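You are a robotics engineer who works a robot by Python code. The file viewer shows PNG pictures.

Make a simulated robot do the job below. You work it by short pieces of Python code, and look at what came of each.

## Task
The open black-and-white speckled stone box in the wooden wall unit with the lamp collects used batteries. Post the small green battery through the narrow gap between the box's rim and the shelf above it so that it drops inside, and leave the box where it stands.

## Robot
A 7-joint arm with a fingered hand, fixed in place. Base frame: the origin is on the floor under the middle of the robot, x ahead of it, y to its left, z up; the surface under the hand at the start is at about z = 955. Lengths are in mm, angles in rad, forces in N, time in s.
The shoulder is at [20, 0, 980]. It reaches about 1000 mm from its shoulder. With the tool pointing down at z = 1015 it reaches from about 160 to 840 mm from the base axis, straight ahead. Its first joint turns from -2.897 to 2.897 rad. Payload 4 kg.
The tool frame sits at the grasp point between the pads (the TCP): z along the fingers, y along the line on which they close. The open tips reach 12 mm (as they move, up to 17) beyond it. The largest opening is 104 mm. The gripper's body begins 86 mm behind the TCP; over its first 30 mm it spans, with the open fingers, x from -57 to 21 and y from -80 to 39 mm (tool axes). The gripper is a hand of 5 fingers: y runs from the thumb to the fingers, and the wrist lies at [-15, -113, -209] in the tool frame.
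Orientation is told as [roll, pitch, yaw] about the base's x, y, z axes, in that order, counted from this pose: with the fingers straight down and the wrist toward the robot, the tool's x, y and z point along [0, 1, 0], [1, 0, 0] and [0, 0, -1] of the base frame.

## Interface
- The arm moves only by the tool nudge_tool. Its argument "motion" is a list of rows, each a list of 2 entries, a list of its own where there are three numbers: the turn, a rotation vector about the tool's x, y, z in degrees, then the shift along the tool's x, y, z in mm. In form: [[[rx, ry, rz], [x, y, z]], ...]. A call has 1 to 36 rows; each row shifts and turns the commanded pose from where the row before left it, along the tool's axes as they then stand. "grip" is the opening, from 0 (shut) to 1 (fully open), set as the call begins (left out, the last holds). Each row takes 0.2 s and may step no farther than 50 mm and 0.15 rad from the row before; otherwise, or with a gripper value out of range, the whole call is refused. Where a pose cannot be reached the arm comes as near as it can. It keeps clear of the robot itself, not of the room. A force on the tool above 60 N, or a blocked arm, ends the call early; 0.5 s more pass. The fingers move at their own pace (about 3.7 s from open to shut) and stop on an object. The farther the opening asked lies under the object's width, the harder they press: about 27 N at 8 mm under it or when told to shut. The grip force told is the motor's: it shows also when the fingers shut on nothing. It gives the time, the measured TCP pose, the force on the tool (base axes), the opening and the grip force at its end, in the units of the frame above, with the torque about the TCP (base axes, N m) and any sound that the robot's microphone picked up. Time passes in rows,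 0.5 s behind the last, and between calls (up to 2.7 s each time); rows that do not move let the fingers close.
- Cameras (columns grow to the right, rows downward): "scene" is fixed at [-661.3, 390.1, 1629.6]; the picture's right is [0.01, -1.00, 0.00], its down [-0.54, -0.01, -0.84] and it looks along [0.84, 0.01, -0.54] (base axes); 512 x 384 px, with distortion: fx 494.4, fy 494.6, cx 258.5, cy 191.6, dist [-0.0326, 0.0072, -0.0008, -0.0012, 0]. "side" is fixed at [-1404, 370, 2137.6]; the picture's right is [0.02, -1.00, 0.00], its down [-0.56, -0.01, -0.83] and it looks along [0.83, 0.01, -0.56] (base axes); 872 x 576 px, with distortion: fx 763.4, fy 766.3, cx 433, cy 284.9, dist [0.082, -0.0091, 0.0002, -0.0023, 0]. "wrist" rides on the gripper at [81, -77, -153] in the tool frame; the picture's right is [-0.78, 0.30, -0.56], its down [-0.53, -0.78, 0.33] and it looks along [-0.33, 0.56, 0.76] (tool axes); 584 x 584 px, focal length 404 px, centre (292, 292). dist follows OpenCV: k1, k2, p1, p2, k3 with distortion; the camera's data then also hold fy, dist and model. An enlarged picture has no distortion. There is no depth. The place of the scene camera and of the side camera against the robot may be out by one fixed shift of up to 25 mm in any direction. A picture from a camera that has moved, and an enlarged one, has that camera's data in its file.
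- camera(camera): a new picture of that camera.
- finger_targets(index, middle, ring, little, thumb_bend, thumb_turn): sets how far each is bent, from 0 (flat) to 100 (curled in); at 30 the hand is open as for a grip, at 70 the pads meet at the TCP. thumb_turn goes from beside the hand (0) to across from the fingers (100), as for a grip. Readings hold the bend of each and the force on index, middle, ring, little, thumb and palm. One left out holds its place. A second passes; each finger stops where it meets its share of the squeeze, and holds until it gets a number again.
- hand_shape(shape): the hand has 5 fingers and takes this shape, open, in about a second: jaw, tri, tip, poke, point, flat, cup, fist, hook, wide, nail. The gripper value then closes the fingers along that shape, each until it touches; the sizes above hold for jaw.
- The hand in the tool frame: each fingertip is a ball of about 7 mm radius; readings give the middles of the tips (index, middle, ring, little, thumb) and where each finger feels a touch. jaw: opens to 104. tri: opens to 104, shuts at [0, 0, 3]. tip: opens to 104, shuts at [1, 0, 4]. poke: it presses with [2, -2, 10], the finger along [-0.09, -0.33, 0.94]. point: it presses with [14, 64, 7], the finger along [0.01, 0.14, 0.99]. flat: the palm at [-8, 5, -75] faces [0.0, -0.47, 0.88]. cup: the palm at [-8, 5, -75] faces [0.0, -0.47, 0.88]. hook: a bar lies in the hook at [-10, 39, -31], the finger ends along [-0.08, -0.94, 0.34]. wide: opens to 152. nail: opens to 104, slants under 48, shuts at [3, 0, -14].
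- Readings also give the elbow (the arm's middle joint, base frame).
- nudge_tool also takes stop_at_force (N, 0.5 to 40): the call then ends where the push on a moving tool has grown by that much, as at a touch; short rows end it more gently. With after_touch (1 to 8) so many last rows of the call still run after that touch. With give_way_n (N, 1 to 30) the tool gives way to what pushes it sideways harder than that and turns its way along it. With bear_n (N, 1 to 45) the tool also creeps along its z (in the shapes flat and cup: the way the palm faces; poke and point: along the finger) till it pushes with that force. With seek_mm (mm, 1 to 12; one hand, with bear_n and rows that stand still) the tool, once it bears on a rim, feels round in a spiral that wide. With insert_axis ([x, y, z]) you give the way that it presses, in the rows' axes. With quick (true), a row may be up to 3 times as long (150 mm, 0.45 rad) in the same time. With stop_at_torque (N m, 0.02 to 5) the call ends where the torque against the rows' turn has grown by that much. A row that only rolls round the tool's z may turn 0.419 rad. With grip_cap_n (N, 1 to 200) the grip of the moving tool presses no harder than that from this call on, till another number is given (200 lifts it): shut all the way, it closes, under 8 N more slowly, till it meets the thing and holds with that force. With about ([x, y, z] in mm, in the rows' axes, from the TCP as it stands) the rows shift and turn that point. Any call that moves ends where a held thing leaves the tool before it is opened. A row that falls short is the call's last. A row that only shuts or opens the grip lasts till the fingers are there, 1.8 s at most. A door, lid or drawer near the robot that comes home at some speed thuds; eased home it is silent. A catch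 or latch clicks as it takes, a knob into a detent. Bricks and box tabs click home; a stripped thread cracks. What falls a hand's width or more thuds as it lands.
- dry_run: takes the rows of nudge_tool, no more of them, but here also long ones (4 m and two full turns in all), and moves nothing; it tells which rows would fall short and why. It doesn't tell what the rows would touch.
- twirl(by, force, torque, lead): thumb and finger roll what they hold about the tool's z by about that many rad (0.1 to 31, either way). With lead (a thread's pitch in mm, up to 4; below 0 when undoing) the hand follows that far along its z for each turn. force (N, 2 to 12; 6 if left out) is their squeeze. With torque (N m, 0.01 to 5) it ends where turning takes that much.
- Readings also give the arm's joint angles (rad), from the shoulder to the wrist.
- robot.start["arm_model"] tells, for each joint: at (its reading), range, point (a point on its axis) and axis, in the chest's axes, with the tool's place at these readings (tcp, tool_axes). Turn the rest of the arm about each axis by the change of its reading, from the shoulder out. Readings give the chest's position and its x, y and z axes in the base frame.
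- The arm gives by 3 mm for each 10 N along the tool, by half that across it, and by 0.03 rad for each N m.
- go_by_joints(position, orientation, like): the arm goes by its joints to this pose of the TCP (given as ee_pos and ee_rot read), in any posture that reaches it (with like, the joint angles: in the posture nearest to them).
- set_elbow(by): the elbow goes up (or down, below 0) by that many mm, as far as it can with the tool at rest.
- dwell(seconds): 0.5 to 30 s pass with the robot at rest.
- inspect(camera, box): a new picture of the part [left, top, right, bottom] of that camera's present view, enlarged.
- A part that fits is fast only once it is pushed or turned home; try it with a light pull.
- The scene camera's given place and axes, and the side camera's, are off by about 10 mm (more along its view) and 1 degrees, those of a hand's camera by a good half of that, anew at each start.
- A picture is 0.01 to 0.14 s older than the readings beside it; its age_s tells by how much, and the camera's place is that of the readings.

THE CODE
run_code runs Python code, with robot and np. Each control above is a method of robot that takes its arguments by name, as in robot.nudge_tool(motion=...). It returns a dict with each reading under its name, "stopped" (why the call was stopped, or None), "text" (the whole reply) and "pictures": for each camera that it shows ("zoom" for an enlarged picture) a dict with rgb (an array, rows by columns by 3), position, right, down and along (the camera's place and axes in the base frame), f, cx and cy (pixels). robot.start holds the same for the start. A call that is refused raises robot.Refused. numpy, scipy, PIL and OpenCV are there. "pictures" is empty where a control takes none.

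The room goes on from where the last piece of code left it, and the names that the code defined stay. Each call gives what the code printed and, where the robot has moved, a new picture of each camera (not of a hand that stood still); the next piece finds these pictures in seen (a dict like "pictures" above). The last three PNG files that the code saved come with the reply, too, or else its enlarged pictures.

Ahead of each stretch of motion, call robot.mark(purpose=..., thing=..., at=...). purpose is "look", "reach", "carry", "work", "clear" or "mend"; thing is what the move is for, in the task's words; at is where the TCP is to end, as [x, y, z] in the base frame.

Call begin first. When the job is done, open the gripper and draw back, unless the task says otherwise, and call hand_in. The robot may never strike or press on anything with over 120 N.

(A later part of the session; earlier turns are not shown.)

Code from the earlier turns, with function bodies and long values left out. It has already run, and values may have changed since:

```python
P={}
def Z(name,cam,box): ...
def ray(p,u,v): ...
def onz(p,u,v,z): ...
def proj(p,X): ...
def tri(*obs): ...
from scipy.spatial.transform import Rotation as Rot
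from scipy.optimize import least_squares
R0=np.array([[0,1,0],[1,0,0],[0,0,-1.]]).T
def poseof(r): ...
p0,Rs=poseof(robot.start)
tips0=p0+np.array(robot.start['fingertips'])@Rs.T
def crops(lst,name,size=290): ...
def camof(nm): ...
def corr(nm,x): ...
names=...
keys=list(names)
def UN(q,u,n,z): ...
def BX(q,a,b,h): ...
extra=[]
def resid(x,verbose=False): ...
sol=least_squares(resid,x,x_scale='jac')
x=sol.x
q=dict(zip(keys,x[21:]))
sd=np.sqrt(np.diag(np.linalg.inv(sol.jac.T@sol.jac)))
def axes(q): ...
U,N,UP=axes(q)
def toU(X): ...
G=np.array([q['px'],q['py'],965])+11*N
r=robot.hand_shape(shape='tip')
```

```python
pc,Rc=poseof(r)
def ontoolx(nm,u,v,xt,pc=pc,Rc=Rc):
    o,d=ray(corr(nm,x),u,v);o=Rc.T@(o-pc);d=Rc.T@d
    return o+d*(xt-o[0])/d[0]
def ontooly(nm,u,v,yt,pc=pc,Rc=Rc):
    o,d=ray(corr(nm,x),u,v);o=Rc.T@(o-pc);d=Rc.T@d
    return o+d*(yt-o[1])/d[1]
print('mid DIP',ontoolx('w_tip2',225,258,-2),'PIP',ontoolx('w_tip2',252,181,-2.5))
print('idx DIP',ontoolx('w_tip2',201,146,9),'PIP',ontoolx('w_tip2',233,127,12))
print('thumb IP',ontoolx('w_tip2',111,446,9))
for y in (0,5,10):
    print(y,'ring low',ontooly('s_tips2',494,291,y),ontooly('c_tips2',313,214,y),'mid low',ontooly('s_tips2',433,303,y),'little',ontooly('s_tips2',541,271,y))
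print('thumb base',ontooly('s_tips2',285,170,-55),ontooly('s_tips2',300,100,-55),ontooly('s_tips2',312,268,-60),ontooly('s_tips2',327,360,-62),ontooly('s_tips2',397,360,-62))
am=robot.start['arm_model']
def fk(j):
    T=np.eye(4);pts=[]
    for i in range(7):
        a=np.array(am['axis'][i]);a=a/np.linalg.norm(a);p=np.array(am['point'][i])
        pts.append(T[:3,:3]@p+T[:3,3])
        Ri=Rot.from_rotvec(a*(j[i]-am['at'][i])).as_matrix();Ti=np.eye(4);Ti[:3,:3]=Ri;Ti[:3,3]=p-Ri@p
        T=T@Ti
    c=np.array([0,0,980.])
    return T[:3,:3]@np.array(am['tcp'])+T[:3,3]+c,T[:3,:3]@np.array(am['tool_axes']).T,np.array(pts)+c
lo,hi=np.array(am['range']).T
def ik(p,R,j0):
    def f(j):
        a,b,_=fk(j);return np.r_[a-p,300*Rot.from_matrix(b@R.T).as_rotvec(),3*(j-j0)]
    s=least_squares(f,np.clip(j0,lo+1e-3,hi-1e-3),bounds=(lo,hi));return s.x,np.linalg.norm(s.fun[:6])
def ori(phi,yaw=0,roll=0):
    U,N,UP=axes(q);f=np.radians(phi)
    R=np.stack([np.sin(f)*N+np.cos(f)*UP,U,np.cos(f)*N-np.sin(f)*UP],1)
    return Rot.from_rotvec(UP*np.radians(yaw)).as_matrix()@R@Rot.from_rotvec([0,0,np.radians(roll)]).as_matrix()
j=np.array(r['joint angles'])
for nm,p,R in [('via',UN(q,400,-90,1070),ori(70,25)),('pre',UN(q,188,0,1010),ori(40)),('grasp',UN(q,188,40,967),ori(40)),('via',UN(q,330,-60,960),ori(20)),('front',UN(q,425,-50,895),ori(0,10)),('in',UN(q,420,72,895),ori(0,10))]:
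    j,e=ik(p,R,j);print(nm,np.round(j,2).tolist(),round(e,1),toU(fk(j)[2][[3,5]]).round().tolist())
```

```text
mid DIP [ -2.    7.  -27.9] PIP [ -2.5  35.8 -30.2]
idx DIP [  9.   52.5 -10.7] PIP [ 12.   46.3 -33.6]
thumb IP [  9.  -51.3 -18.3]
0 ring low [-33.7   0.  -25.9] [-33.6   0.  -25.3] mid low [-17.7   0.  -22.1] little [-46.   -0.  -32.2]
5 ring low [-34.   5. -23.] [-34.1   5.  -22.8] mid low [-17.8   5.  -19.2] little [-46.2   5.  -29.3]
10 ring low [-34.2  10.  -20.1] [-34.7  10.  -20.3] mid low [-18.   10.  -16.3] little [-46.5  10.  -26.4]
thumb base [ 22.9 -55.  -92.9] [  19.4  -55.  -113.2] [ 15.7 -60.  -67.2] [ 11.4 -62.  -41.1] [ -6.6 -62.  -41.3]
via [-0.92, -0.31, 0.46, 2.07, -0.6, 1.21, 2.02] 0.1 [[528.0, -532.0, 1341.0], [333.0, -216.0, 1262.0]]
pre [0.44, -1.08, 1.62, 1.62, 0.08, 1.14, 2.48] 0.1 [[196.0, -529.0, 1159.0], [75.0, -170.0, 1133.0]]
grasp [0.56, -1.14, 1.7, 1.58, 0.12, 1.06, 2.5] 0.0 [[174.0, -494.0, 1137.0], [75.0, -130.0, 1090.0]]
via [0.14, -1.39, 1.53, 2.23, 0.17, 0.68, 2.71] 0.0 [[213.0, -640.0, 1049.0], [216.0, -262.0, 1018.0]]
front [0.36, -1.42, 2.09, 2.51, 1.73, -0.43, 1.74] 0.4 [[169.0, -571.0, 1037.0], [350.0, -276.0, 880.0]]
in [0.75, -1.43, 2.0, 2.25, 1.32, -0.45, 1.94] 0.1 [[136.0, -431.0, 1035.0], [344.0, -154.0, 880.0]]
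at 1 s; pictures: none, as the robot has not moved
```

```python
from scipy.special import comb
def bez(C,s):
    C=np.array(C,float);n=len(C)-1
    return sum(comb(n,i)*(1-s)**(n-i)*s**i*C[i] for i in range(n+1))
def slerp(Ra,Rb,s): return Ra@Rot.from_rotvec(s*Rot.from_matrix(Ra.T@Rb).as_rotvec()).as_matrix()
def curve(C,Ra,Rb,n,rs=lambda s:s):
    ss=np.linspace(0,1,400);X=np.array([bez(C,s) for s in ss]);L=np.r_[0,np.cumsum(np.linalg.norm(np.diff(X,axis=0),axis=1))]
    out=[]
    for t in np.arange(1,n+1)/n:
        e=.5-.5*np.cos(np.pi*t);s=np.interp(e*L[-1],L,ss);out.append((bez(C,s),slerp(Ra,Rb,rs(e))))
    return out
def rows(path,start):
    p,R=start;m=[]
    for p2,R2 in path:
        m.append([np.degrees(Rot.from_matrix(R.T@R2).as_rotvec()).round(4).tolist(),(R.T@(p2-p)).round(3).tolist()]);p,R=p2,R2
    return m
def shade_d(X):
    a=np.array([np.hypot(X[0]-q['lx'],X[1]-q['ly']),X[2]]);A=np.array([q['sr'],q['sz']]);B=np.array([q['tr'],q['tz']])
    t=np.clip((a-A)@(B-A)/((B-A)@(B-A)),0,1);return np.linalg.norm(a-A-t*(B-A))
sph=[([85,-83,-162],28),([-15,0,-90],65),([-15,-60,-140],55),([-15,-113,-209],65),([0,30,0],30),([0,-30,0],30)]
def check(path,j):
    for p,R in path:
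        j,e=ik(p,R,j);pts=fk(j)[2]
        fa=min(shade_d(pts[3]+(pts[5]-pts[3])*t) for t in np.linspace(0,1,8))-55
        print(toU(p).round(),'shade',[int(shade_d(p+R@np.array(c))-rr) for c,rr in sph[:4]],int(fa),np.round(j,2).tolist(),round(e,1))
cmd=poseof(r)
Rg=ori(45)
pre=UN(q,188,18,1003)
path=curve([cmd[0],UN(q,490,-150,1100),UN(q,200,-120,1030),pre],cmd[1],Rg,20)
print([int(shade_d(cmd[0]+cmd[1]@np.array(c))-rr) for c,rr in sph])
check(path,np.array(r['joint angles']))
m=rows(path,cmd);print(max(np.linalg.norm(a[0]) for a in m),max(np.linalg.norm(a[1]) for a in m))
print(robot.dry_run(motion=m)['text'])
later=path+[(UN(q,188,40,967),Rg),(UN(q,200,0,1000),Rg),(UN(q,300,-70,980),ori(30)),(UN(q,400,-70,910),ori(15)),(UN(q,412,-40,895),ori(10)),(UN(q,412,76,895),ori(5))]
print(robot.dry_run(motion=rows(later,cmd))['text'])
```

```text
[-6, -1, 31, 68, 55, 48]
[ 483.   -1. 1131.] shade [-4, 0, 33, 69] 79 [-0.91, -0.11, 0.15, 1.73, -0.58, 1.23, 1.18] 0.0
[ 483.   -9. 1130.] shade [0, 4, 37, 74] 85 [-0.91, -0.13, 0.15, 1.75, -0.58, 1.23, 1.21] 0.0
[ 482.  -21. 1126.] shade [8, 11, 43, 82] 92 [-0.92, -0.17, 0.16, 1.8, -0.58, 1.22, 1.26] 0.0
[ 477.  -37. 1122.] shade [18, 19, 49, 91] 101 [-0.92, -0.22, 0.18, 1.85, -0.59, 1.22, 1.33] 0.0
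[ 467.  -56. 1115.] shade [27, 27, 56, 99] 109 [-0.93, -0.27, 0.22, 1.91, -0.59, 1.22, 1.43] 0.0
[ 451.  -73. 1106.] shade [34, 33, 61, 104] 114 [-0.93, -0.31, 0.28, 1.97, -0.6, 1.23, 1.56] 0.0
[ 428.  -86. 1096.] shade [39, 36, 64, 106] 116 [-0.94, -0.33, 0.37, 2.01, -0.61, 1.25, 1.72] 0.0
[ 400.  -95. 1086.] shade [41, 38, 65, 107] 117 [-0.95, -0.31, 0.47, 2.03, -0.63, 1.27, 1.91] 0.0
[ 369.  -99. 1075.] shade [41, 38, 66, 107] 117 [-0.96, -0.26, 0.58, 2.03, -0.67, 1.31, 2.12] 0.0
[ 338.  -98. 1064.] shade [39, 40, 67, 107] 117 [-0.98, -0.17, 0.68, 2.0, -0.72, 1.37, 2.35] 0.0
[ 306.  -93. 1053.] shade [38, 43, 68, 107] 117 [-1.02, -0.04, 0.75, 1.96, -0.8, 1.44, 2.57] 0.0
[ 277.  -84. 1043.] shade [37, 47, 69, 106] 117 [-1.1, 0.09, 0.78, 1.91, -0.88, 1.52, 2.77] 0.0
[ 250.  -71. 1034.] shade [36, 52, 71, 106] 116 [-1.17, 0.22, 0.77, 1.84, -0.96, 1.59, 2.93] 0.0
[ 228.  -55. 1025.] shade [34, 57, 73, 104] 114 [-1.44, 0.28, 0.5, 1.78, -0.96, 1.58, 3.0] 0.1
[ 211.  -37. 1018.] shade [31, 63, 73, 101] 111 [-1.84, 0.33, 0.01, 1.71, -0.88, 1.5, 3.0] 0.2
[ 199.  -20. 1012.] shade [27, 67, 73, 96] 107 [-2.03, 0.4, -0.25, 1.66, -0.82, 1.44, 3.0] 0.1
[ 193.   -4. 1008.] shade [22, 72, 72, 92] 102 [-2.11, 0.46, -0.39, 1.61, -0.77, 1.4, 3.0] 0.0
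[ 189.    8. 1005.] shade [18, 75, 72, 87] 97 [-2.15, 0.51, -0.46, 1.58, -0.74, 1.38, 3.0] 0.0
[ 188.   15. 1004.] shade [15, 77, 71, 84] 94 [-2.16, 0.53, -0.5, 1.56, -0.72, 1.36, 3.0] 0.0
[ 188.   18. 1003.] shade [14, 78, 71, 83] 93 [-2.17, 0.54, -0.52, 1.56, -0.72, 1.36, 3.0] 0.0
4.919088493816715 33.47411761346369
every row is in reach
fingertips at the last pose, as now bent (base frame): [[142.0, 496.0, 1000.0], [71.0, 512.0, 1026.0], [57.0, 503.0, 1020.0], [47.0, 496.0, 1017.0], [58.0, 578.0, 1001.0]]
would fall short: row 23, 24, 25, 26 (row 23: the arm would meet the robot's body; short by 69.0 mm and 0.14 rad; another posture of the arm reaches the last pose)
fingertips at the last pose, as now bent (base frame): [[341.0, 379.0, 894.0], [266.0, 390.0, 889.0], [256.0, 386.0, 874.0], [250.0, 383.0, 863.0], [258.0, 461.0, 894.0]]
at 1 s; pictures: scene, wrist, side
```

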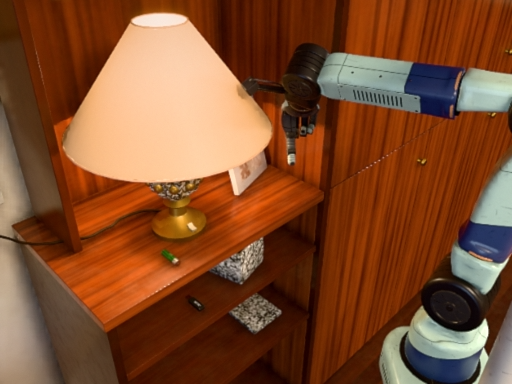

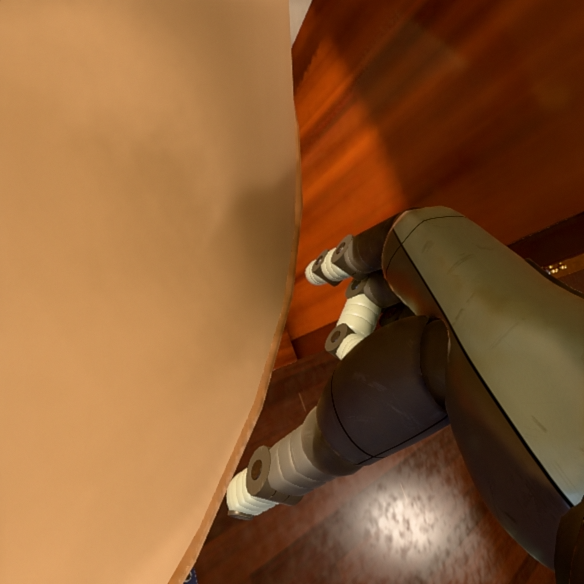

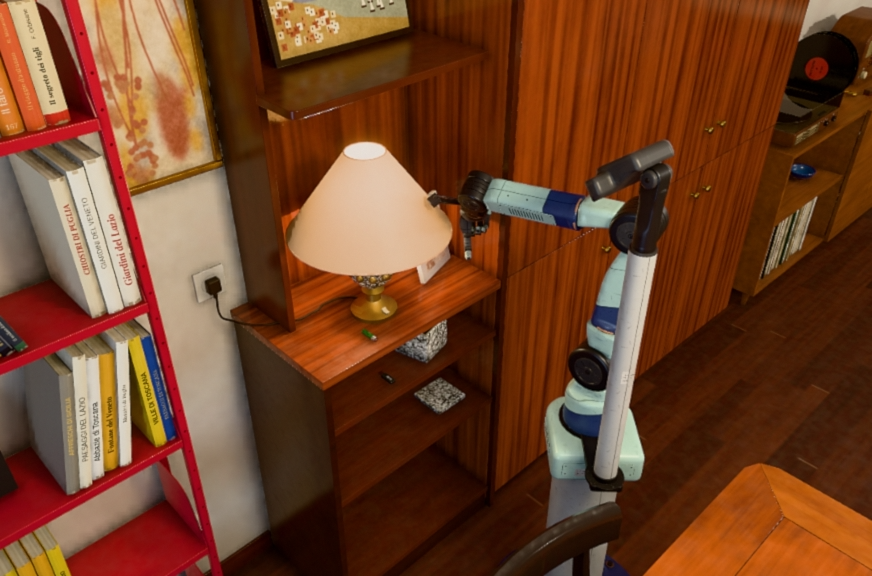

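```python
cs=corr('side0',x)
for uv in [(607,478),(640,257),(655,175),(630,165)]:
    o,d=ray(cs,*uv);print(o+d*(0-o[1])/d[1])
rng=np.random.default_rng(0)
def ik0(p,R,j0):
    def f(j):
        a,b,_=fk(j);return np.r_[a-p,300*Rot.from_matrix(b@R.T).as_rotvec(),.3*(j-j0)]
    s=least_squares(f,j0,bounds=(lo,hi),max_nfev=40);return s.x,np.linalg.norm(s.fun[:6])
def fam(p,R,n=60):
    S=[]
    for i in range(n):
        j,e=ik0(p,R,rng.uniform(lo,hi))
        if e<1:
            el=fk(j)[2][3]
            if el[2]>850: S.append((j[5]>0,j[1]>0,el[2],el,j))
    for s in sorted(S,key=lambda s:s[:3]): print(s[3].round(),toU(s[3]).round()[:2],np.round(s[4],2).tolist())
print('in');fam(UN(q,412,76,895),ori(7))
print('grasp');fam(UN(q,188,40,967),Rg,40)
```

```text
[-189.1    0.   809.3]
[-155.5    0.  1374.9]
[-158.6    0.  1546.3]
[  24.2    0.  1480.3]
in
[-275.  237. 1020.] [ 136. -458.] [0.68, -1.47, 1.87, 2.15, 2.38, -0.27, 0.8]
[-275.  237. 1020.] [ 136. -458.] [0.68, -1.47, 1.87, 2.15, 2.38, -0.27, 0.8]
[-263.  242. 1055.] [ 140. -445.] [0.71, -1.37, 1.93, 2.15, 2.13, -0.35, 1.0]
[-260.  243. 1061.] [ 141. -443.] [0.71, -1.36, 1.94, 2.15, 2.1, -0.37, 1.03]
[-257.  244. 1068.] [ 143. -440.] [0.72, -1.34, 1.95, 2.15, 2.07, -0.38, 1.05]
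[-255.  245. 1073.] [ 144. -437.] [0.73, -1.32, 1.96, 2.15, 2.04, -0.4, 1.07]
[-230.  251. 1117.] [ 157. -416.] [0.79, -1.2, 2.05, 2.15, 1.87, -0.52, 1.18]
[-222.  252. 1129.] [ 162. -409.] [0.81, -1.17, 2.08, 2.15, 1.83, -0.56, 1.21]
[ 232.  207. 1218.] [ 515. -120.] [2.37, -0.89, -2.4, 2.15, 1.04, -1.87, 1.03]
[ 187.  219. 1242.] [ 475. -143.] [2.22, -0.81, -2.57, 2.15, 1.13, -1.74, 1.1]
[ 187.  219. 1242.] [ 475. -143.] [2.22, -0.81, -2.57, 2.15, 1.13, -1.74, 1.1]
[ -80.  256. 1242.] [ 260. -306.] [1.2, -0.81, 2.57, 2.15, 1.51, -1.04, 1.27]
[-286.  221.  936.] [ 139. -477.] [-2.52, 1.69, -1.4, 2.15, -2.86, -0.21, -0.14]
[-286.  221.  936.] [ 139. -477.] [-2.52, 1.69, -1.4, 2.15, -2.86, -0.21, -0.14]
[-236.  250. 1108.] [ 154. -421.] [-2.37, 1.23, -1.11, 2.15, 1.9, -0.49, 1.17]
[-208.  254. 1146.] [ 170. -398.] [-2.3, 1.12, -1.02, 2.15, 1.78, -0.62, 1.23]
[ 281.  192. 1179.] [560. -96.] [-0.63, 1.02, 0.92, 2.15, 0.92, -2.01, 0.93]
[ 281.  192. 1179.] [560. -96.] [-0.63, 1.02, 0.92, 2.15, 0.92, -2.01, 0.93]
[ 252.  201. 1203.] [ 533. -109.] [-0.71, 0.94, 0.82, 2.15, 1.0, -1.92, 0.99]
[ 252.  201. 1203.] [ 533. -109.] [-0.71, 0.94, 0.82, 2.15, 1.0, -1.92, 0.99]
[ 235.  206. 1216.] [ 517. -118.] [-0.77, 0.9, 0.76, 2.15, 1.04, -1.87, 1.03]
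[ -97.  257. 1234.] [ 247. -317.] [-2.0, 0.84, -0.64, 2.15, 1.54, -0.99, 1.27]
[ -83.  256. 1241.] [ 257. -308.] [-1.95, 0.81, -0.59, 2.15, 1.52, -1.03, 1.27]
[-275.  237. 1020.] [ 136. -458.] [0.68, -1.47, 1.87, 2.15, -0.76, 0.27, -2.35]
[-258.  244. 1066.] [ 142. -441.] [0.72, -1.34, 1.94, 2.15, -1.06, 0.38, -2.1]
[-238.  249. 1104.] [ 153. -423.] [0.77, -1.24, 2.02, 2.15, -1.23, 0.48, -1.98]
[-160.  257. 1194.] [ 203. -362.] [0.96, -0.97, 2.28, 2.15, -1.49, 0.79, -1.87]
[ 187.  219. 1242.] [ 475. -144.] [2.22, -0.81, -2.57, 2.15, -2.01, 1.74, -2.05]
[-277.  202.  856.] [ 159. -483.] [-2.54, 1.9, -1.51, 2.15, 1.01, 0.35, 2.37]
[-277.  203.  858.] [ 158. -483.] [-2.54, 1.9, -1.51, 2.15, 1.0, 0.35, 2.38]
[-286.  221.  937.] [ 139. -477.] [-2.52, 1.69, -1.4, 2.15, 0.28, 0.21, 3.0]
[-286.  221.  937.] [ 139. -477.] [-2.52, 1.69, -1.4, 2.15, 0.28, 0.21, 3.0]
[-273.  238. 1027.] [ 137. -455.] [-2.46, 1.45, -1.26, 2.15, -0.82, 0.29, -2.29]
[ 190.  218. 1241.] [ 477. -142.] [-0.91, 0.81, 0.59, 2.15, -2.01, 1.75, -2.05]
[ 146.  228. 1257.] [ 439. -166.] [-1.07, 0.75, 0.41, 2.15, -1.94, 1.64, -2.0]
[ 144.  228. 1258.] [ 438. -167.] [-1.07, 0.75, 0.4, 2.15, -1.94, 1.63, -2.0]
[   0.  250. 1266.] [ 321. -254.] [-1.65, 0.72, -0.24, 2.15, -1.74, 1.26, -1.9]
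[  65.  242. 1270.] [ 372. -214.] [-1.39, 0.7, 0.05, 2.15, -1.82, 1.43, -1.93]
grasp
[-290.  216. 1020.] [ 140. -483.] [0.61, -1.47, 1.35, 1.55, -2.49, -1.25, -1.08]
[ 179.  259. 1208.] [ 440. -120.] [2.12, -0.93, -1.94, 1.55, 1.57, -2.01, 0.21]
[ 177.  259. 1210.] [ 440. -122.] [2.12, -0.92, -1.94, 1.55, 1.58, -2.0, 0.21]
[ 167.  254. 1222.] [ 436. -133.] [2.1, -0.88, -2.0, 1.55, 1.63, -1.96, 0.21]
[-182.  182. 1245.] [ 240. -430.] [0.73, -0.8, 2.14, 1.55, 2.79, -1.15, -0.36]
[ 137.  242. 1249.] [ 423. -162.] [2.02, -0.79, -2.16, 1.55, 1.73, -1.85, 0.2]
[-156.  183. 1263.] [ 258. -411.] [0.81, -0.73, 2.28, 1.55, 2.67, -1.18, -0.27]
[-289.  206. 1062.] [ 148. -489.] [-2.55, 1.35, -1.68, 1.55, -2.64, -1.19, -0.97]
[-275.  195. 1118.] [ 165. -487.] [-2.56, 1.2, -1.52, 1.55, -2.86, -1.13, -0.82]
[ 179.  259. 1208.] [ 440. -120.] [-1.02, 0.93, 1.21, 1.55, 1.57, -2.01, 0.21]
[ 126.  238. 1257.] [ 418. -173.] [-1.15, 0.75, 0.92, 1.55, 1.77, -1.81, 0.19]
[ 122.  236. 1259.] [ 417. -177.] [-1.16, 0.74, 0.9, 1.55, 1.78, -1.8, 0.19]
[ 120.  235. 1261.] [ 415. -179.] [-1.17, 0.74, 0.88, 1.55, 1.79, -1.79, 0.18]
[  68.  220. 1286.] [ 390. -227.] [-1.36, 0.63, 0.57, 1.55, 1.95, -1.64, 0.14]
[  59.  217. 1289.] [ 385. -235.] [-1.4, 0.62, 0.52, 1.55, 1.97, -1.61, 0.13]
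[ -12.  201. 1301.] [ 347. -297.] [-1.73, 0.57, 0.04, 1.55, 2.18, -1.44, 0.03]
[-290.  216. 1020.] [ 140. -483.] [0.61, -1.47, 1.35, 1.55, 0.65, 1.25, 2.07]
[-290.  209. 1050.] [ 145. -488.] [0.59, -1.39, 1.43, 1.55, 0.55, 1.21, 2.14]
[-284.  200. 1089.] [ 155. -490.] [0.58, -1.28, 1.53, 1.55, 0.4, 1.16, 2.24]
[-283.  200. 1092.] [ 156. -490.] [0.58, -1.27, 1.54, 1.55, 0.39, 1.16, 2.25]
[-253.  188. 1165.] [ 186. -477.] [0.6, -1.06, 1.77, 1.55, 0.07, 1.11, 2.48]
[-188.  182. 1241.] [ 236. -435.] [0.72, -0.82, 2.11, 1.55, -0.33, 1.14, 2.76]
[ 141.  243. 1246.] [ 425. -159.] [2.03, -0.8, -2.14, 1.55, -1.42, 1.86, -2.94]
[ 116.  234. 1263.] [ 414. -182.] [1.96, -0.73, -2.28, 1.55, -1.34, 1.78, -2.96]
[  70.  220. 1286.] [ 391. -225.] [1.79, -0.64, -2.56, 1.55, -1.2, 1.64, -3.0]
[-290.  209. 1049.] [ 145. -488.] [-2.55, 1.39, -1.71, 1.55, 0.55, 1.21, 2.14]
[-234.  185. 1194.] [ 201. -465.] [-2.51, 0.97, -1.27, 1.55, -0.07, 1.11, 2.58]
[-233.  185. 1195.] [ 202. -465.] [-2.51, 0.97, -1.26, 1.55, -0.07, 1.11, 2.58]
[ 143.  244. 1244.] [ 426. -156.] [-1.1, 0.8, 1.01, 1.55, -1.43, 1.87, -2.94]
[ 142.  243. 1245.] [ 425. -158.] [-1.11, 0.8, 1.0, 1.55, -1.42, 1.86, -2.94]
[ 115.  234. 1264.] [ 413. -183.] [-1.18, 0.73, 0.86, 1.55, -1.34, 1.78, -2.96]
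[-135.  184. 1274.] [ 272. -396.] [-2.27, 0.69, -0.75, 1.55, -0.56, 1.21, 2.93]
[-110.  186. 1284.] [ 288. -377.] [-2.18, 0.64, -0.61, 1.55, -0.65, 1.25, 2.99]
at 1 s; pictures: none, as the robot has not moved
```

```python
def dr(path,start=None):
    t=robot.dry_run(motion=rows(path,start or cmd));return t['text'].split('\n')[0]
t=robot.dry_run(motion=m);print(t.keys())
app=path[3::4]
for yaw in (10,0,-10,-20,-30):
  for psi in (7,15):
    L=app+[(UN(q,188,40,967),Rg),(UN(q,188,0,985),Rg),(UN(q,195,-60,965),ori(35,yaw*.3)),(UN(q,220,-60,910),ori(psi+10,yaw*.7)),(UN(q,260,-30,895),ori(psi,yaw)),(UN(q,330,10,895),ori(psi,yaw)),(UN(q,380,45,895),ori(psi,yaw)),(UN(q,412,76,895),ori(psi,yaw))]
    print(yaw,psi,len(L),dr(L))
```

```text
dict_keys(['stopped', 'text', 'every row is in reach', 'fingertips at the last pose, as now bent (base frame)', 'pictures'])
10 7 13 would fall short: row 8, 9, 10, 11, 12, 13 (row 8: the arm would meet the robot's body; short by 17.0 mm and 0.052 rad; another posture of the arm reaches the last pose)
10 15 13 would fall short: row 8, 9, 10, 11, 12, 13 (row 8: the arm would meet the robot's body; short by 17.0 mm and 0.052 rad; another posture of the arm reaches the last pose)
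0 7 13 would fall short: row 8, 9, 10, 11, 12, 13 (row 8: the arm would meet the robot's body; short by 14.0 mm and 0.035 rad; another posture of the arm reaches the last pose)
0 15 13 would fall short: row 8, 9, 10, 11, 12, 13 (row 8: the arm would meet the robot's body; short by 14.0 mm and 0.035 rad; another posture of the arm reaches the last pose)
-10 7 13 would fall short: row 8, 9, 10, 11, 12, 13 (row 8: the arm would meet the robot's body; short by 12.0 mm and 0.035 rad; another posture of the arm reaches the last pose)
-10 15 13 would fall short: row 8, 9, 10, 11, 12, 13 (row 8: the arm would meet the robot's body; short by 12.0 mm and 0.035 rad; another posture of the arm reaches the last pose)
-20 7 13 would fall short: row 8, 9, 10, 11, 12, 13 (row 8: the arm would meet the robot's body; short by 8.0 mm and 0.017 rad; another posture of the arm reaches the last pose)
-20 15 13 would fall short: row 8, 9, 10, 11, 12, 13 (row 8: the arm would meet the robot's body; short by 8.0 mm and 0.017 rad; another posture of the arm reaches the last pose)
-30 7 13 would fall short: row 9, 10, 11, 12 (row 9: the arm would meet the robot's body; short by 60.0 mm and 0.384 rad; another posture of the arm reaches the last pose)
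-30 15 13 would fall short: row 9, 10, 11 (row 9: the arm would meet the robot's body; short by 60.0 mm and 0.279 rad; another posture of the arm reaches the last pose)
at 1 s; pictures: scene, wrist, side
```

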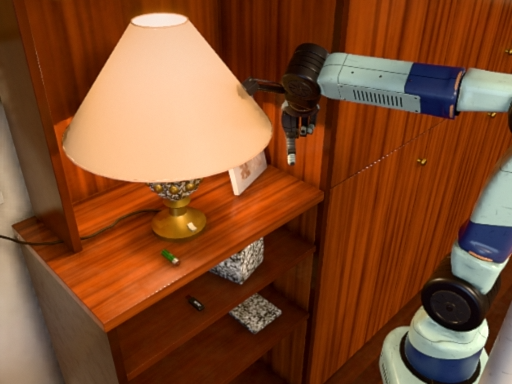

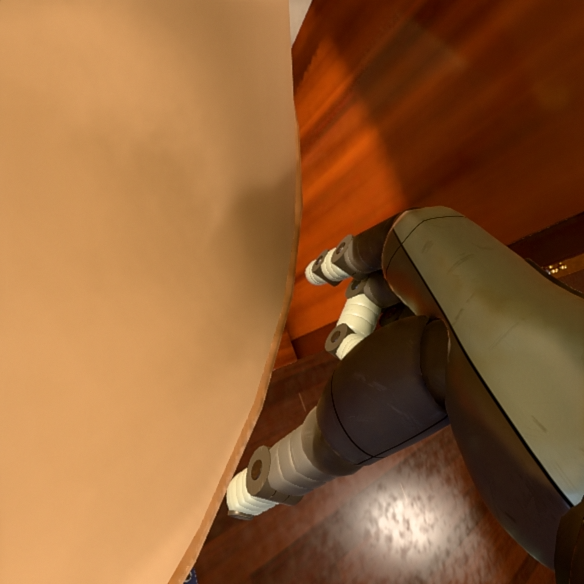

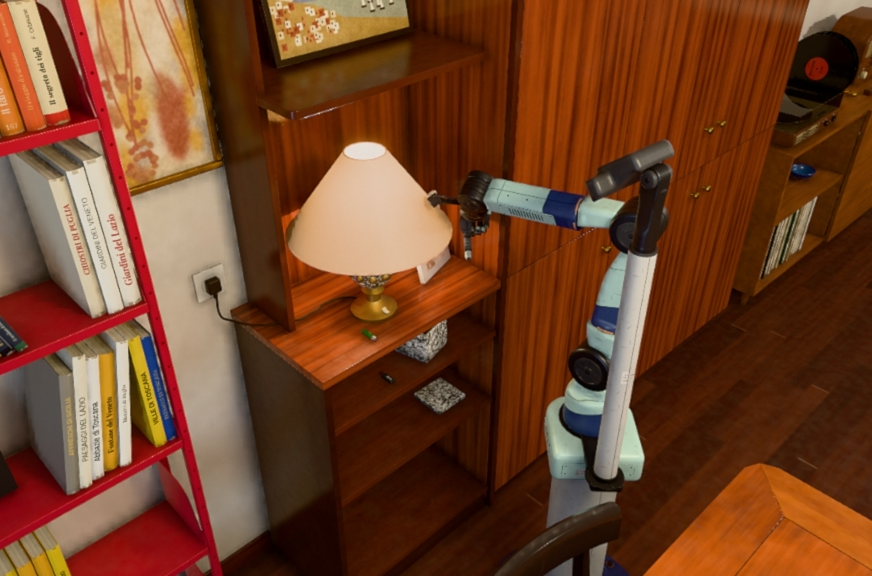

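```python
pre=UN(q,188,15,995)
path=curve([cmd[0],UN(q,490,-160,1100),UN(q,200,-130,1015),pre],cmd[1],Rg,20)
app=path[3::4]
for ym,ph in [(20,45),(30,45),(40,45),(50,45),(60,45),(30,60),(45,60)]:
    L=app+[(UN(q,188,40,967),Rg),(UN(q,200,10,985),Rg),(UN(q,290,-50,985),ori((45+ph)/2,ym*.6)),(UN(q,400,-70,960),ori(ph,ym)),(UN(q,440,-70,910),ori(ph-10,ym)),(UN(q,445,-55,895),ori(15,(ym+14)/2)),(UN(q,437,-20,895),ori(10,14)),(UN(q,412,76,895),ori(7,14))]
    print(ym,ph,len(L),dr(L))
```

```text
20 45 13 would fall short: row 8, 9, 10, 11, 12, 13 (row 8: the arm would meet the robot's body; short by 30.0 mm and 0.052 rad; another posture of the arm reaches the last pose)
30 45 13 would fall short: row 9, 10, 11, 12, 13 (row 9: joint 1, 7 at its end (1 is at the shoulder); short by 115.0 mm and 0.209 rad; another posture of the arm reaches the last pose)
40 45 13 would fall short: row 8, 9, 10, 11, 12, 13 (row 8: joint 1, 7 at its end (1 is at the shoulder); short by 10.0 mm and 0.035 rad; another posture of the arm reaches the last pose)
50 45 13 would fall short: row 8, 9, 10, 11, 12, 13 (row 8: joint 1, 7 at its end (1 is at the shoulder); short by 11.0 mm and 0.052 rad; another posture of the arm reaches the last pose)
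60 45 13 would fall short: row 8, 9, 10, 11, 12, 13 (row 8: joint 1, 7 at its end (1 is at the shoulder); short by 13.0 mm and 0.07 rad; another posture of the arm reaches the last pose)
30 60 13 would fall short: row 10, 11, 12, 13 (row 10: joint 7 at its end (1 is at the shoulder); short by 14.0 mm and 0.035 rad; another posture of the arm reaches the last pose)
45 60 13 would fall short: row 11, 12, 13 (row 11: joint 4, 7 at its end (1 is at the shoulder); short by 20.0 mm and 0.628 rad; another posture of the arm reaches the last pose)
at 1 s; pictures: scene, wrist, side
```

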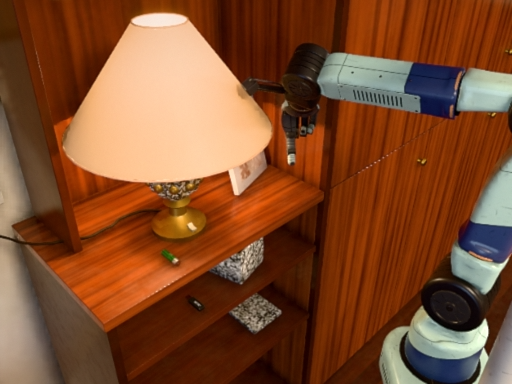

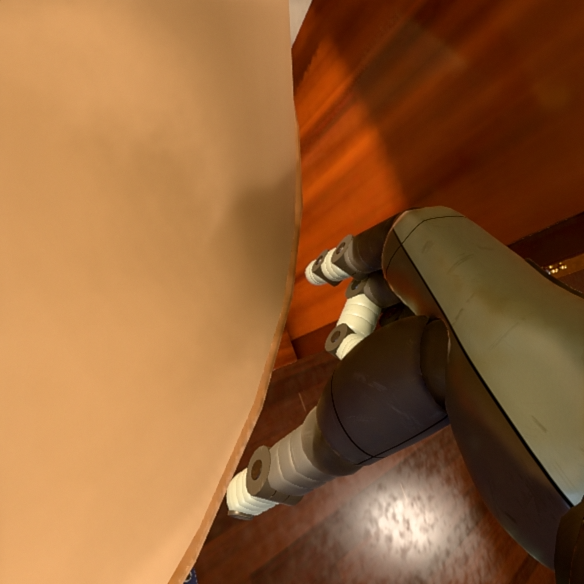

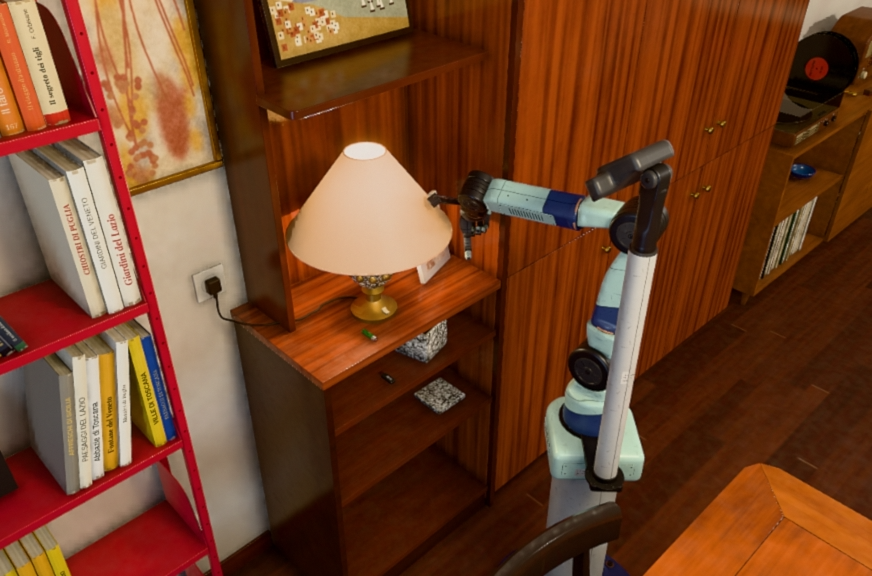

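```python
AX=np.array(am['axis']);AX/=np.linalg.norm(AX,axis=1)[:,None];PT=np.array(am['point']);AT=np.array(am['at'])
def fkv(J):
    n=len(J);R=np.tile(np.eye(3),(n,1,1));t=np.zeros((n,3));pts=[]
    for i in range(7):
        pts.append(R@PT[i]+t)
        Ri=Rot.from_rotvec(np.outer(J[:,i]-AT[i],AX[i])).as_matrix()
        t=t+np.einsum('nij,nj->ni',R,PT[i]-Ri@PT[i]);R=R@Ri
    c=np.array([0,0,980.])
    return R@np.array(am['tcp'])+t+c,R@np.array(am['tool_axes']).T,np.stack(pts,1)+c
def shade_v(X):
    a=np.stack([np.hypot(X[:,0]-q['lx'],X[:,1]-q['ly']),X[:,2]],1);A=np.array([q['sr'],q['sz']]);B=np.array([q['tr'],q['tz']])
    t=np.clip((a-A)@(B-A)/((B-A)@(B-A)),0,1);d=np.linalg.norm(a-A-t[:,None]*(B-A),axis=1)
    nn=np.array([(B-A)[1],-(B-A)[0]]);ins=((a-A)@nn<0)&(a[:,1]>A[1])
    d=np.where(ins,-np.minimum(d,a[:,1]-A[1]),d)
    return np.where((a[:,0]<A[0])&(a[:,1]<=A[1]),A[1]-a[:,1],d)
def unit_v(X):
    Y=toU(X)
    def cd(a,b): return np.where((a<0)&(b<0),np.maximum(a,b),np.hypot(np.maximum(a,0),np.maximum(b,0)))
    return np.minimum(cd(-Y[:,1],Y[:,2]-956),cd(-Y[:,1]-20,620-Y[:,0]))
def clear(J):
    p,R,pts=fkv(J)
    S=[(p+R@np.array(c),rr) for c,rr in sph]+[(pts[:,3]+(pts[:,5]-pts[:,3])*t,60) for t in (0,.4,.7)]
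    sh=np.stack([shade_v(X)-rr for X,rr in S],1);un=np.stack([unit_v(X)-rr for X,rr in S],1)
    ua=[pts[:,1]+(pts[:,3]-pts[:,1])*t for t in (.4,.6,.8,1)]
    ma=np.stack([np.hypot(X[:,0]+165,X[:,1])-100 for X in ua],1)
    return p,R,pts,sh,un,ma
def optpath(J0,fixend=True,goal=None,wr=150,wj=70,mg=45):
    n=len(J0)
    ramp=np.clip(np.minimum(np.arange(n),n-1-np.arange(n))/4,0,1)[:,None]
    def f(v):
        J=np.vstack([J0[0],v.reshape(-1,7)])
        p,R,pts,sh,un,ma=clear(J)
        dR=Rot.from_matrix(np.einsum('nji,njk->nik',R[:-1],R[1:])).as_rotvec()
        return np.r_[np.diff(p,axis=0).ravel(),wr*dR.ravel(),wj*np.diff(J,axis=0).ravel(),4*np.minimum(sh-(mg+8)*ramp+8,0).ravel(),4*np.minimum(un-mg*ramp,0).ravel(),4*np.minimum(ma-40,0).ravel(),10*(p[-1]-goal[0]),3000*Rot.from_matrix(R[-1]@goal[1].T).as_rotvec()]
    s=least_squares(f,J0[1:].ravel(),bounds=(np.tile(lo+.05,n-1),np.tile(hi-.05,n-1)),max_nfev=60)
    return np.vstack([J0[0],s.x.reshape(-1,7)]),s.cost
def show(J):
    p,R,pts,sh,un,ma=clear(J)
    for i in range(len(J)): print(toU(p[i]).round(),np.round(np.stack(axes(q))@R[i]@[0,.6,.8],2).tolist(),np.round(J[i],2).tolist(),int(sh[i].min()),int(un[i].min()),int(ma[i].min()))
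    print('len',np.linalg.norm(np.diff(p,axis=0),axis=1).sum(),'rot',np.degrees(Rot.from_matrix(np.einsum('nji,njk->nik',R[:-1],R[1:])).magnitude().sum()))
js=np.array(r['joint angles'])
jB,e=ik(pre,Rg,np.array([-1.73,0.5,0.04,1.55,2.18,-1.44,0.03]));print(jB,e)
jm=np.array([-1.7,0.1,0.1,2.0,0.8,0,0.8])
J0=np.vstack([np.linspace(js,jm,11)[:-1],np.linspace(jm,jB,11)])
J1,c=optpath(J0,goal=(pre,Rg));show(J1);print(c)
```

```text
[-1.8  0.5  0.1  1.6  2.2 -1.5  0. ] 0.0022985427119779412
[ 483.    1. 1131.] [0.42, 0.42, -0.8] [-0.91, -0.1, 0.15, 1.72, -0.57, 1.23, 1.18] -6 61 64
[ 474.   -9. 1116.] [0.32, 0.49, -0.81] [-0.93, -0.18, 0.1, 1.83, -0.48, 1.09, 1.2] 5 59 53
[ 466.  -19. 1100.] [0.21, 0.55, -0.81] [-0.94, -0.26, 0.05, 1.94, -0.4, 0.94, 1.2] 18 59 50
[ 455.  -27. 1086.] [0.11, 0.61, -0.78] [-0.96, -0.32, 0.0, 2.05, -0.31, 0.8, 1.2] 31 63 52
[ 443.  -33. 1072.] [0.02, 0.66, -0.75] [-0.99, -0.36, -0.03, 2.14, -0.23, 0.66, 1.19] 44 69 54
[ 423.  -32. 1064.] [-0.06, 0.69, -0.72] [-1.01, -0.37, -0.05, 2.19, -0.15, 0.55, 1.15] 44 75 57
[ 403.  -30. 1058.] [-0.14, 0.72, -0.68] [-1.04, -0.36, -0.07, 2.24, -0.05, 0.43, 1.1] 44 68 60
[ 382.  -26. 1054.] [-0.21, 0.75, -0.62] [-1.08, -0.34, -0.08, 2.28, 0.08, 0.31, 1.01] 44 64 63
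[ 360.  -21. 1051.] [-0.26, 0.78, -0.57] [-1.12, -0.31, -0.08, 2.31, 0.23, 0.18, 0.9] 45 62 66
[ 338.  -16. 1049.] [-0.3, 0.81, -0.5] [-1.18, -0.28, -0.08, 2.34, 0.41, 0.04, 0.76] 45 61 71
[ 315.  -13. 1046.] [-0.3, 0.85, -0.44] [-1.27, -0.24, -0.07, 2.37, 0.63, -0.13, 0.6] 44 59 76
[ 292.  -10. 1043.] [-0.26, 0.88, -0.39] [-1.37, -0.18, -0.05, 2.37, 0.87, -0.31, 0.46] 44 57 81
[ 270.   -7. 1040.] [-0.19, 0.91, -0.37] [-1.47, -0.11, -0.02, 2.34, 1.1, -0.5, 0.33] 44 55 84
[ 251.   -5. 1037.] [-0.09, 0.93, -0.36] [-1.57, -0.04, 0.01, 2.29, 1.31, -0.67, 0.24] 44 52 85
[ 234.   -3. 1034.] [0.01, 0.93, -0.38] [-1.64, 0.03, 0.04, 2.21, 1.49, -0.82, 0.17] 44 50 84
[ 220.   -3. 1032.] [0.12, 0.91, -0.4] [-1.7, 0.11, 0.05, 2.12, 1.64, -0.96, 0.12] 44 47 83
[ 210.   -2. 1030.] [0.22, 0.88, -0.43] [-1.73, 0.18, 0.07, 2.02, 1.77, -1.09, 0.09] 44 44 82
[ 203.    4. 1021.] [0.33, 0.82, -0.47] [-1.74, 0.26, 0.07, 1.91, 1.9, -1.19, 0.06] 35 34 82
[ 198.    8. 1012.] [0.43, 0.75, -0.51] [-1.75, 0.34, 0.08, 1.8, 2.0, -1.3, 0.04] 28 26 83
[ 193.   12. 1004.] [0.52, 0.66, -0.54] [-1.74, 0.42, 0.08, 1.69, 2.1, -1.4, 0.03] 23 17 84
[188.  15. 995.] [0.6, 0.57, -0.57] [-1.74, 0.5, 0.08, 1.57, 2.18, -1.51, 0.03] 20 9 87
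len 364.378926008327 rot 126.44621554611359
9422.291461248118
at 1 s; pictures: none, as the robot has not moved
```

```python
tail=[(UN(q,188,40,967),Rg),(UN(q,200,10,985),Rg),(UN(q,260,-55,975),ori(38)),(UN(q,330,-65,920),ori(20)),(UN(q,380,-35,895),ori(10)),(UN(q,405,20,895),ori(10)),(UN(q,412,76,895),ori(7))]
def jpath(J):
    p,R,_=fkv(J);return list(zip(p[1:],R[1:]))
pa=jpath(J1);print(max(np.linalg.norm(a[0]) for a in rows(pa,cmd)))
print(dr(pa+tail))
J2,c=optpath(J1,goal=(pre,Rg),wj=130,mg=60);show(J2);print(dr(jpath(J2)+tail))
```

```text
8.242868067608507
every row is in reach
[ 483.    1. 1131.] [0.42, 0.42, -0.8] [-0.91, -0.1, 0.15, 1.72, -0.57, 1.23, 1.18] -6 61 64
[ 477.   -8. 1113.] [0.29, 0.49, -0.82] [-0.89, -0.19, 0.1, 1.83, -0.44, 1.07, 1.15] 8 53 51
[ 471.  -18. 1095.] [0.17, 0.55, -0.82] [-0.87, -0.26, 0.06, 1.95, -0.3, 0.9, 1.11] 25 49 42
[ 462.  -26. 1078.] [0.06, 0.62, -0.79] [-0.86, -0.32, 0.03, 2.07, -0.17, 0.74, 1.06] 42 51 39
[ 450.  -33. 1063.] [-0.03, 0.68, -0.74] [-0.85, -0.37, 0.01, 2.19, -0.03, 0.58, 1.0] 58 59 39
[ 433.  -28. 1057.] [-0.1, 0.73, -0.68] [-0.85, -0.37, 0.01, 2.25, 0.1, 0.43, 0.93] 59 67 39
[ 416.  -22. 1053.] [-0.15, 0.78, -0.61] [-0.87, -0.36, 0.02, 2.3, 0.24, 0.29, 0.86] 59 64 41
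[ 398.  -17. 1050.] [-0.17, 0.82, -0.54] [-0.89, -0.35, 0.05, 2.35, 0.38, 0.15, 0.78] 60 62 44
[ 380.  -13. 1048.] [-0.18, 0.86, -0.48] [-0.93, -0.32, 0.08, 2.39, 0.53, -0.0, 0.71] 61 60 48
[ 363.  -10. 1046.] [-0.17, 0.89, -0.42] [-0.98, -0.29, 0.12, 2.42, 0.68, -0.15, 0.65] 60 60 53
[ 346.   -8. 1046.] [-0.15, 0.92, -0.37] [-1.04, -0.25, 0.17, 2.43, 0.83, -0.31, 0.58] 59 59 59
[ 329.   -8. 1045.] [-0.11, 0.94, -0.33] [-1.11, -0.2, 0.22, 2.43, 0.98, -0.46, 0.52] 59 59 65
[ 312.   -8. 1045.] [-0.06, 0.95, -0.31] [-1.17, -0.15, 0.27, 2.41, 1.13, -0.62, 0.47] 59 59 71
[ 295.   -8. 1044.] [0.01, 0.96, -0.29] [-1.24, -0.09, 0.32, 2.37, 1.27, -0.77, 0.41] 59 59 77
[ 278.   -9. 1044.] [0.08, 0.95, -0.29] [-1.3, -0.02, 0.36, 2.3, 1.4, -0.92, 0.36] 59 59 83
[ 261.  -11. 1044.] [0.17, 0.94, -0.31] [-1.35, 0.06, 0.4, 2.23, 1.53, -1.07, 0.32] 59 59 86
[ 244.  -12. 1044.] [0.25, 0.91, -0.33] [-1.4, 0.13, 0.43, 2.13, 1.64, -1.2, 0.27] 59 59 89
[ 230.   -4. 1031.] [0.35, 0.85, -0.39] [-1.42, 0.23, 0.44, 2.0, 1.76, -1.31, 0.22] 46 45 93
[ 216.    3. 1019.] [0.45, 0.77, -0.45] [-1.44, 0.33, 0.45, 1.87, 1.86, -1.42, 0.18] 34 32 97
[ 202.    9. 1007.] [0.53, 0.68, -0.51] [-1.46, 0.43, 0.45, 1.72, 1.96, -1.52, 0.14] 25 21 102
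[188.  15. 995.] [0.6, 0.57, -0.57] [-1.47, 0.53, 0.45, 1.57, 2.05, -1.62, 0.1] 20 9 107
len 373.44572164479683 rot 122.92021016267624
every row is in reach
at 1 s; pictures: scene, wrist, side
```

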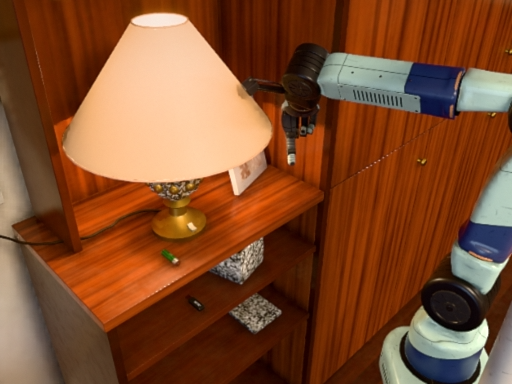

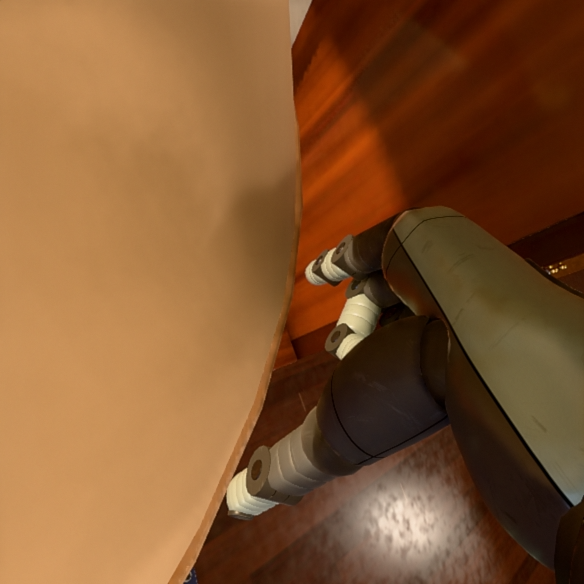

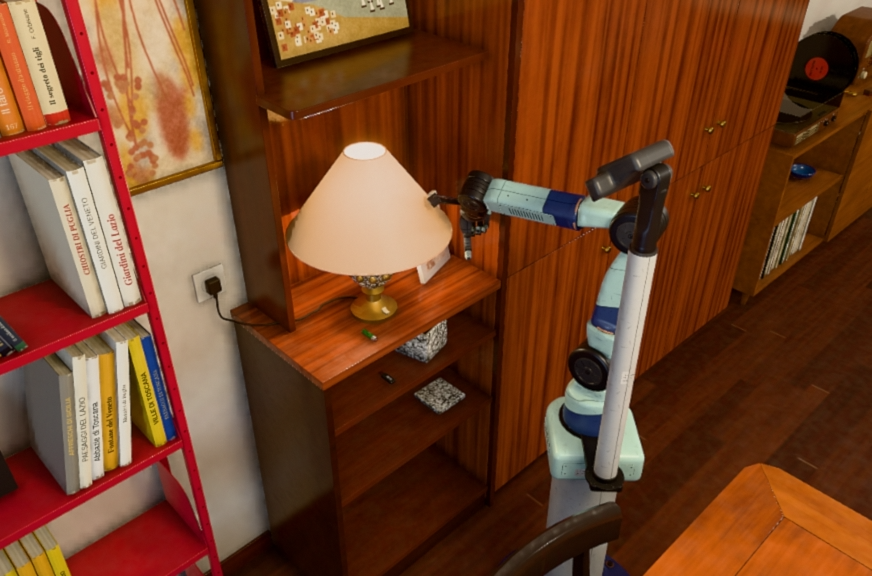

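```python
from scipy.ndimage import gaussian_filter1d
from scipy.interpolate import CubicSpline
def ease(n,a=4):
    v=np.minimum(np.minimum(np.arange(n)+.6,n-np.arange(n)-.4)/a,1);return np.cumsum(v)/v.sum()
Je=np.vstack([2*J2[0]-J2[5:0:-1],J2,2*J2[-1]-J2[-2:-7:-1]]);Js=gaussian_filter1d(Je,1.0,axis=0)[5:-5]
Jr=CubicSpline(np.linspace(0,1,len(Js)),Js)(ease(26))
pa=jpath(np.vstack([J2[0],Jr]));pa[-1]=(pre,Rg)
sh=clear(np.vstack([J2[0],Jr]))[3];print(sh[:,0].round(),sh[:,1].round(),sh.min(1).round())
res=dr(pa+tail);print(res)
assert res.startswith('every') and (np.diff(sh[:6,0])>0).all() and (np.diff(sh[:6,1])>0).all()
def go(path,**k):
    global cmd,r
    r=robot.nudge_tool(motion=rows(path,cmd),**k);cmd=path[-1]
    print(r['text']);p,R=poseof(r);print('stopped',r['stopped'],'unit',toU(p),'err',p-cmd[0],np.degrees(Rot.from_matrix(R@cmd[1].T).as_rotvec()))
    return r
robot.mark(purpose='reach',thing='small green battery',at=UN(q,188,40,967).round().tolist())
go(pa,grip=0.34)
```

```text
[-7. -4.  3. 16. 31. 45. 55. 59. 61. 61. 60. 59. 59. 58. 58. 57. 57. 57.
 56. 55. 49. 41. 31. 25. 22. 21. 21.] [-2. -1.  2.  9. 21. 36. 48. 54. 57. 57. 58. 59. 61. 62. 63. 64. 65. 65.
 64. 64. 66. 69. 74. 79. 83. 85. 86.] [-7. -4.  2.  9. 21. 36. 48. 54. 57. 57. 58. 59. 59. 58. 58. 57. 57. 57.
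 56. 55. 49. 41. 31. 25. 22. 21. 21.]
every row is in reach
clock: 7.8
ee_pos: [96.4, 534.1, 994.1]
ee_rot: [0.791, 0.001, -0.793]
ft_force: [0.3, 1.2, -0.1]
moment: [0.0, -0.05, 0.01]
opening: 36.2
finger_force: 0.0
shape: tip
bend: [56.0, 93.0, 95.0, 96.0, 56.0, 100.0]
finger forces: [0.0, 0.0, 0.0, 0.0, 0.1, 0.1]
fingertips: [[0.3, 24.8, 4.4], [-9.3, -3.9, -47.2], [-25.1, -6.9, -54.7], [-37.1, -7.8, -61.4], [0.4, -25.4, 2.9]]
joint angles: [-1.344, 0.578, 0.637, 1.573, 1.969, -1.7, 0.138]
elbow: [67.7, 202.8, 1296.7]
joints allow a turn about the tool's z of: [3.142, -6.283]
chest position: [0.9, -0.2, 979.9]
chest axes: [[1.0, 0.0, 0.0], [0.0, 1.0, 0.0], [0.0, 0.0, 1.0]]
stopped None unit [187.4  15.3 994.1] err [-0.2  0.6 -0.9] [ 0.3 -0.2 -0.4]
at 8 s; pictures: scene, wrist, side
```

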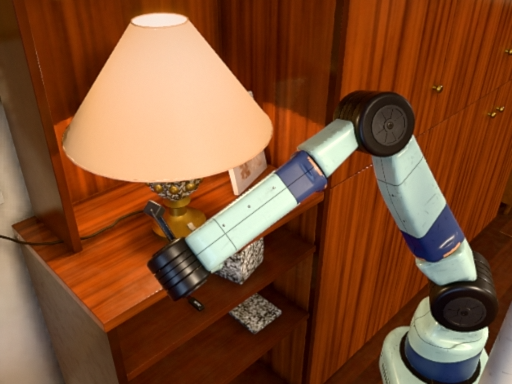

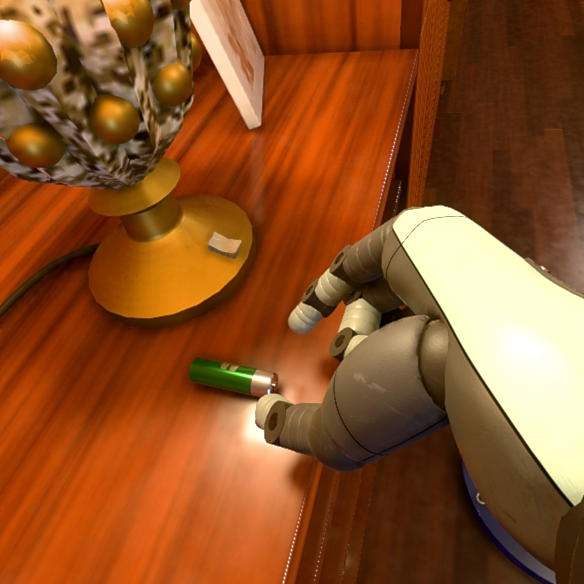

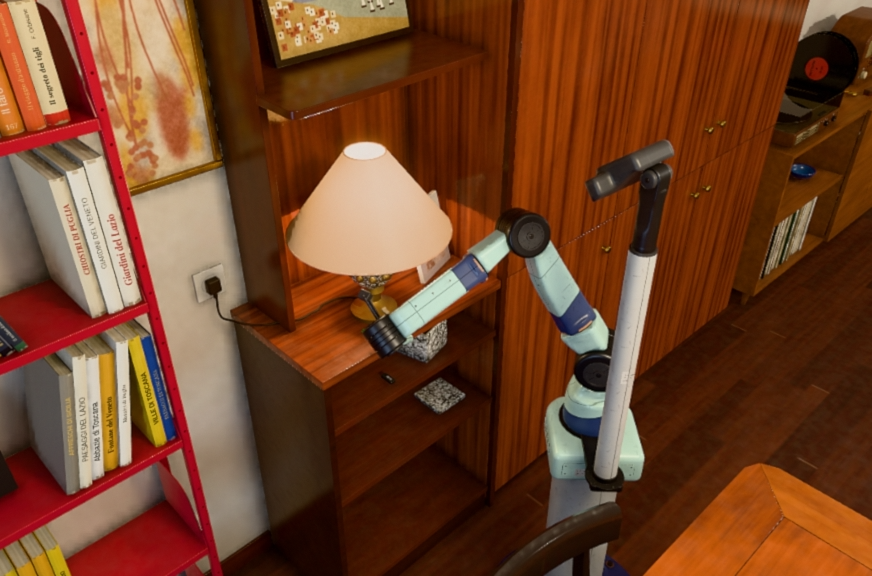

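```python
P['w1']=seen['wrist'];p1,R1=poseof(r);tips1=p1+np.array(r['fingertips'])@R1.T
Z('w_bat','wrist',[175,285,335,445]);Z('w_far','wrist',[200,20,460,280]);Z('w_near','wrist',[180,384,380,584])
c=corr('w_bat',x);B=np.array([q['px'],q['py'],q['z0']+q['br']])
print(proj(c,[B,B+q['bl']*N]),proj(c,tips1[[0,4]]))
print(proj(corr('w_far',x),[UN(q,q['W'],0,q['z0']),UN(q,330,0,q['z0'])]),proj(corr('w_near',x),[UN(q,110,0,q['z0']),UN(q,140,0,q['z0'])]))
```

```text
[[343.1 371. ]
 [ 63.7 308.1]] [[440.2 146.6]
 [324.4 486.5]]
[[493.2  58.9]
 [389.3 454.2]] [[292.2 563.3]
 [350.3 342.5]]
at 8 s; pictures: 053_zoom.png, 054_zoom.png, 055_zoom.png
```

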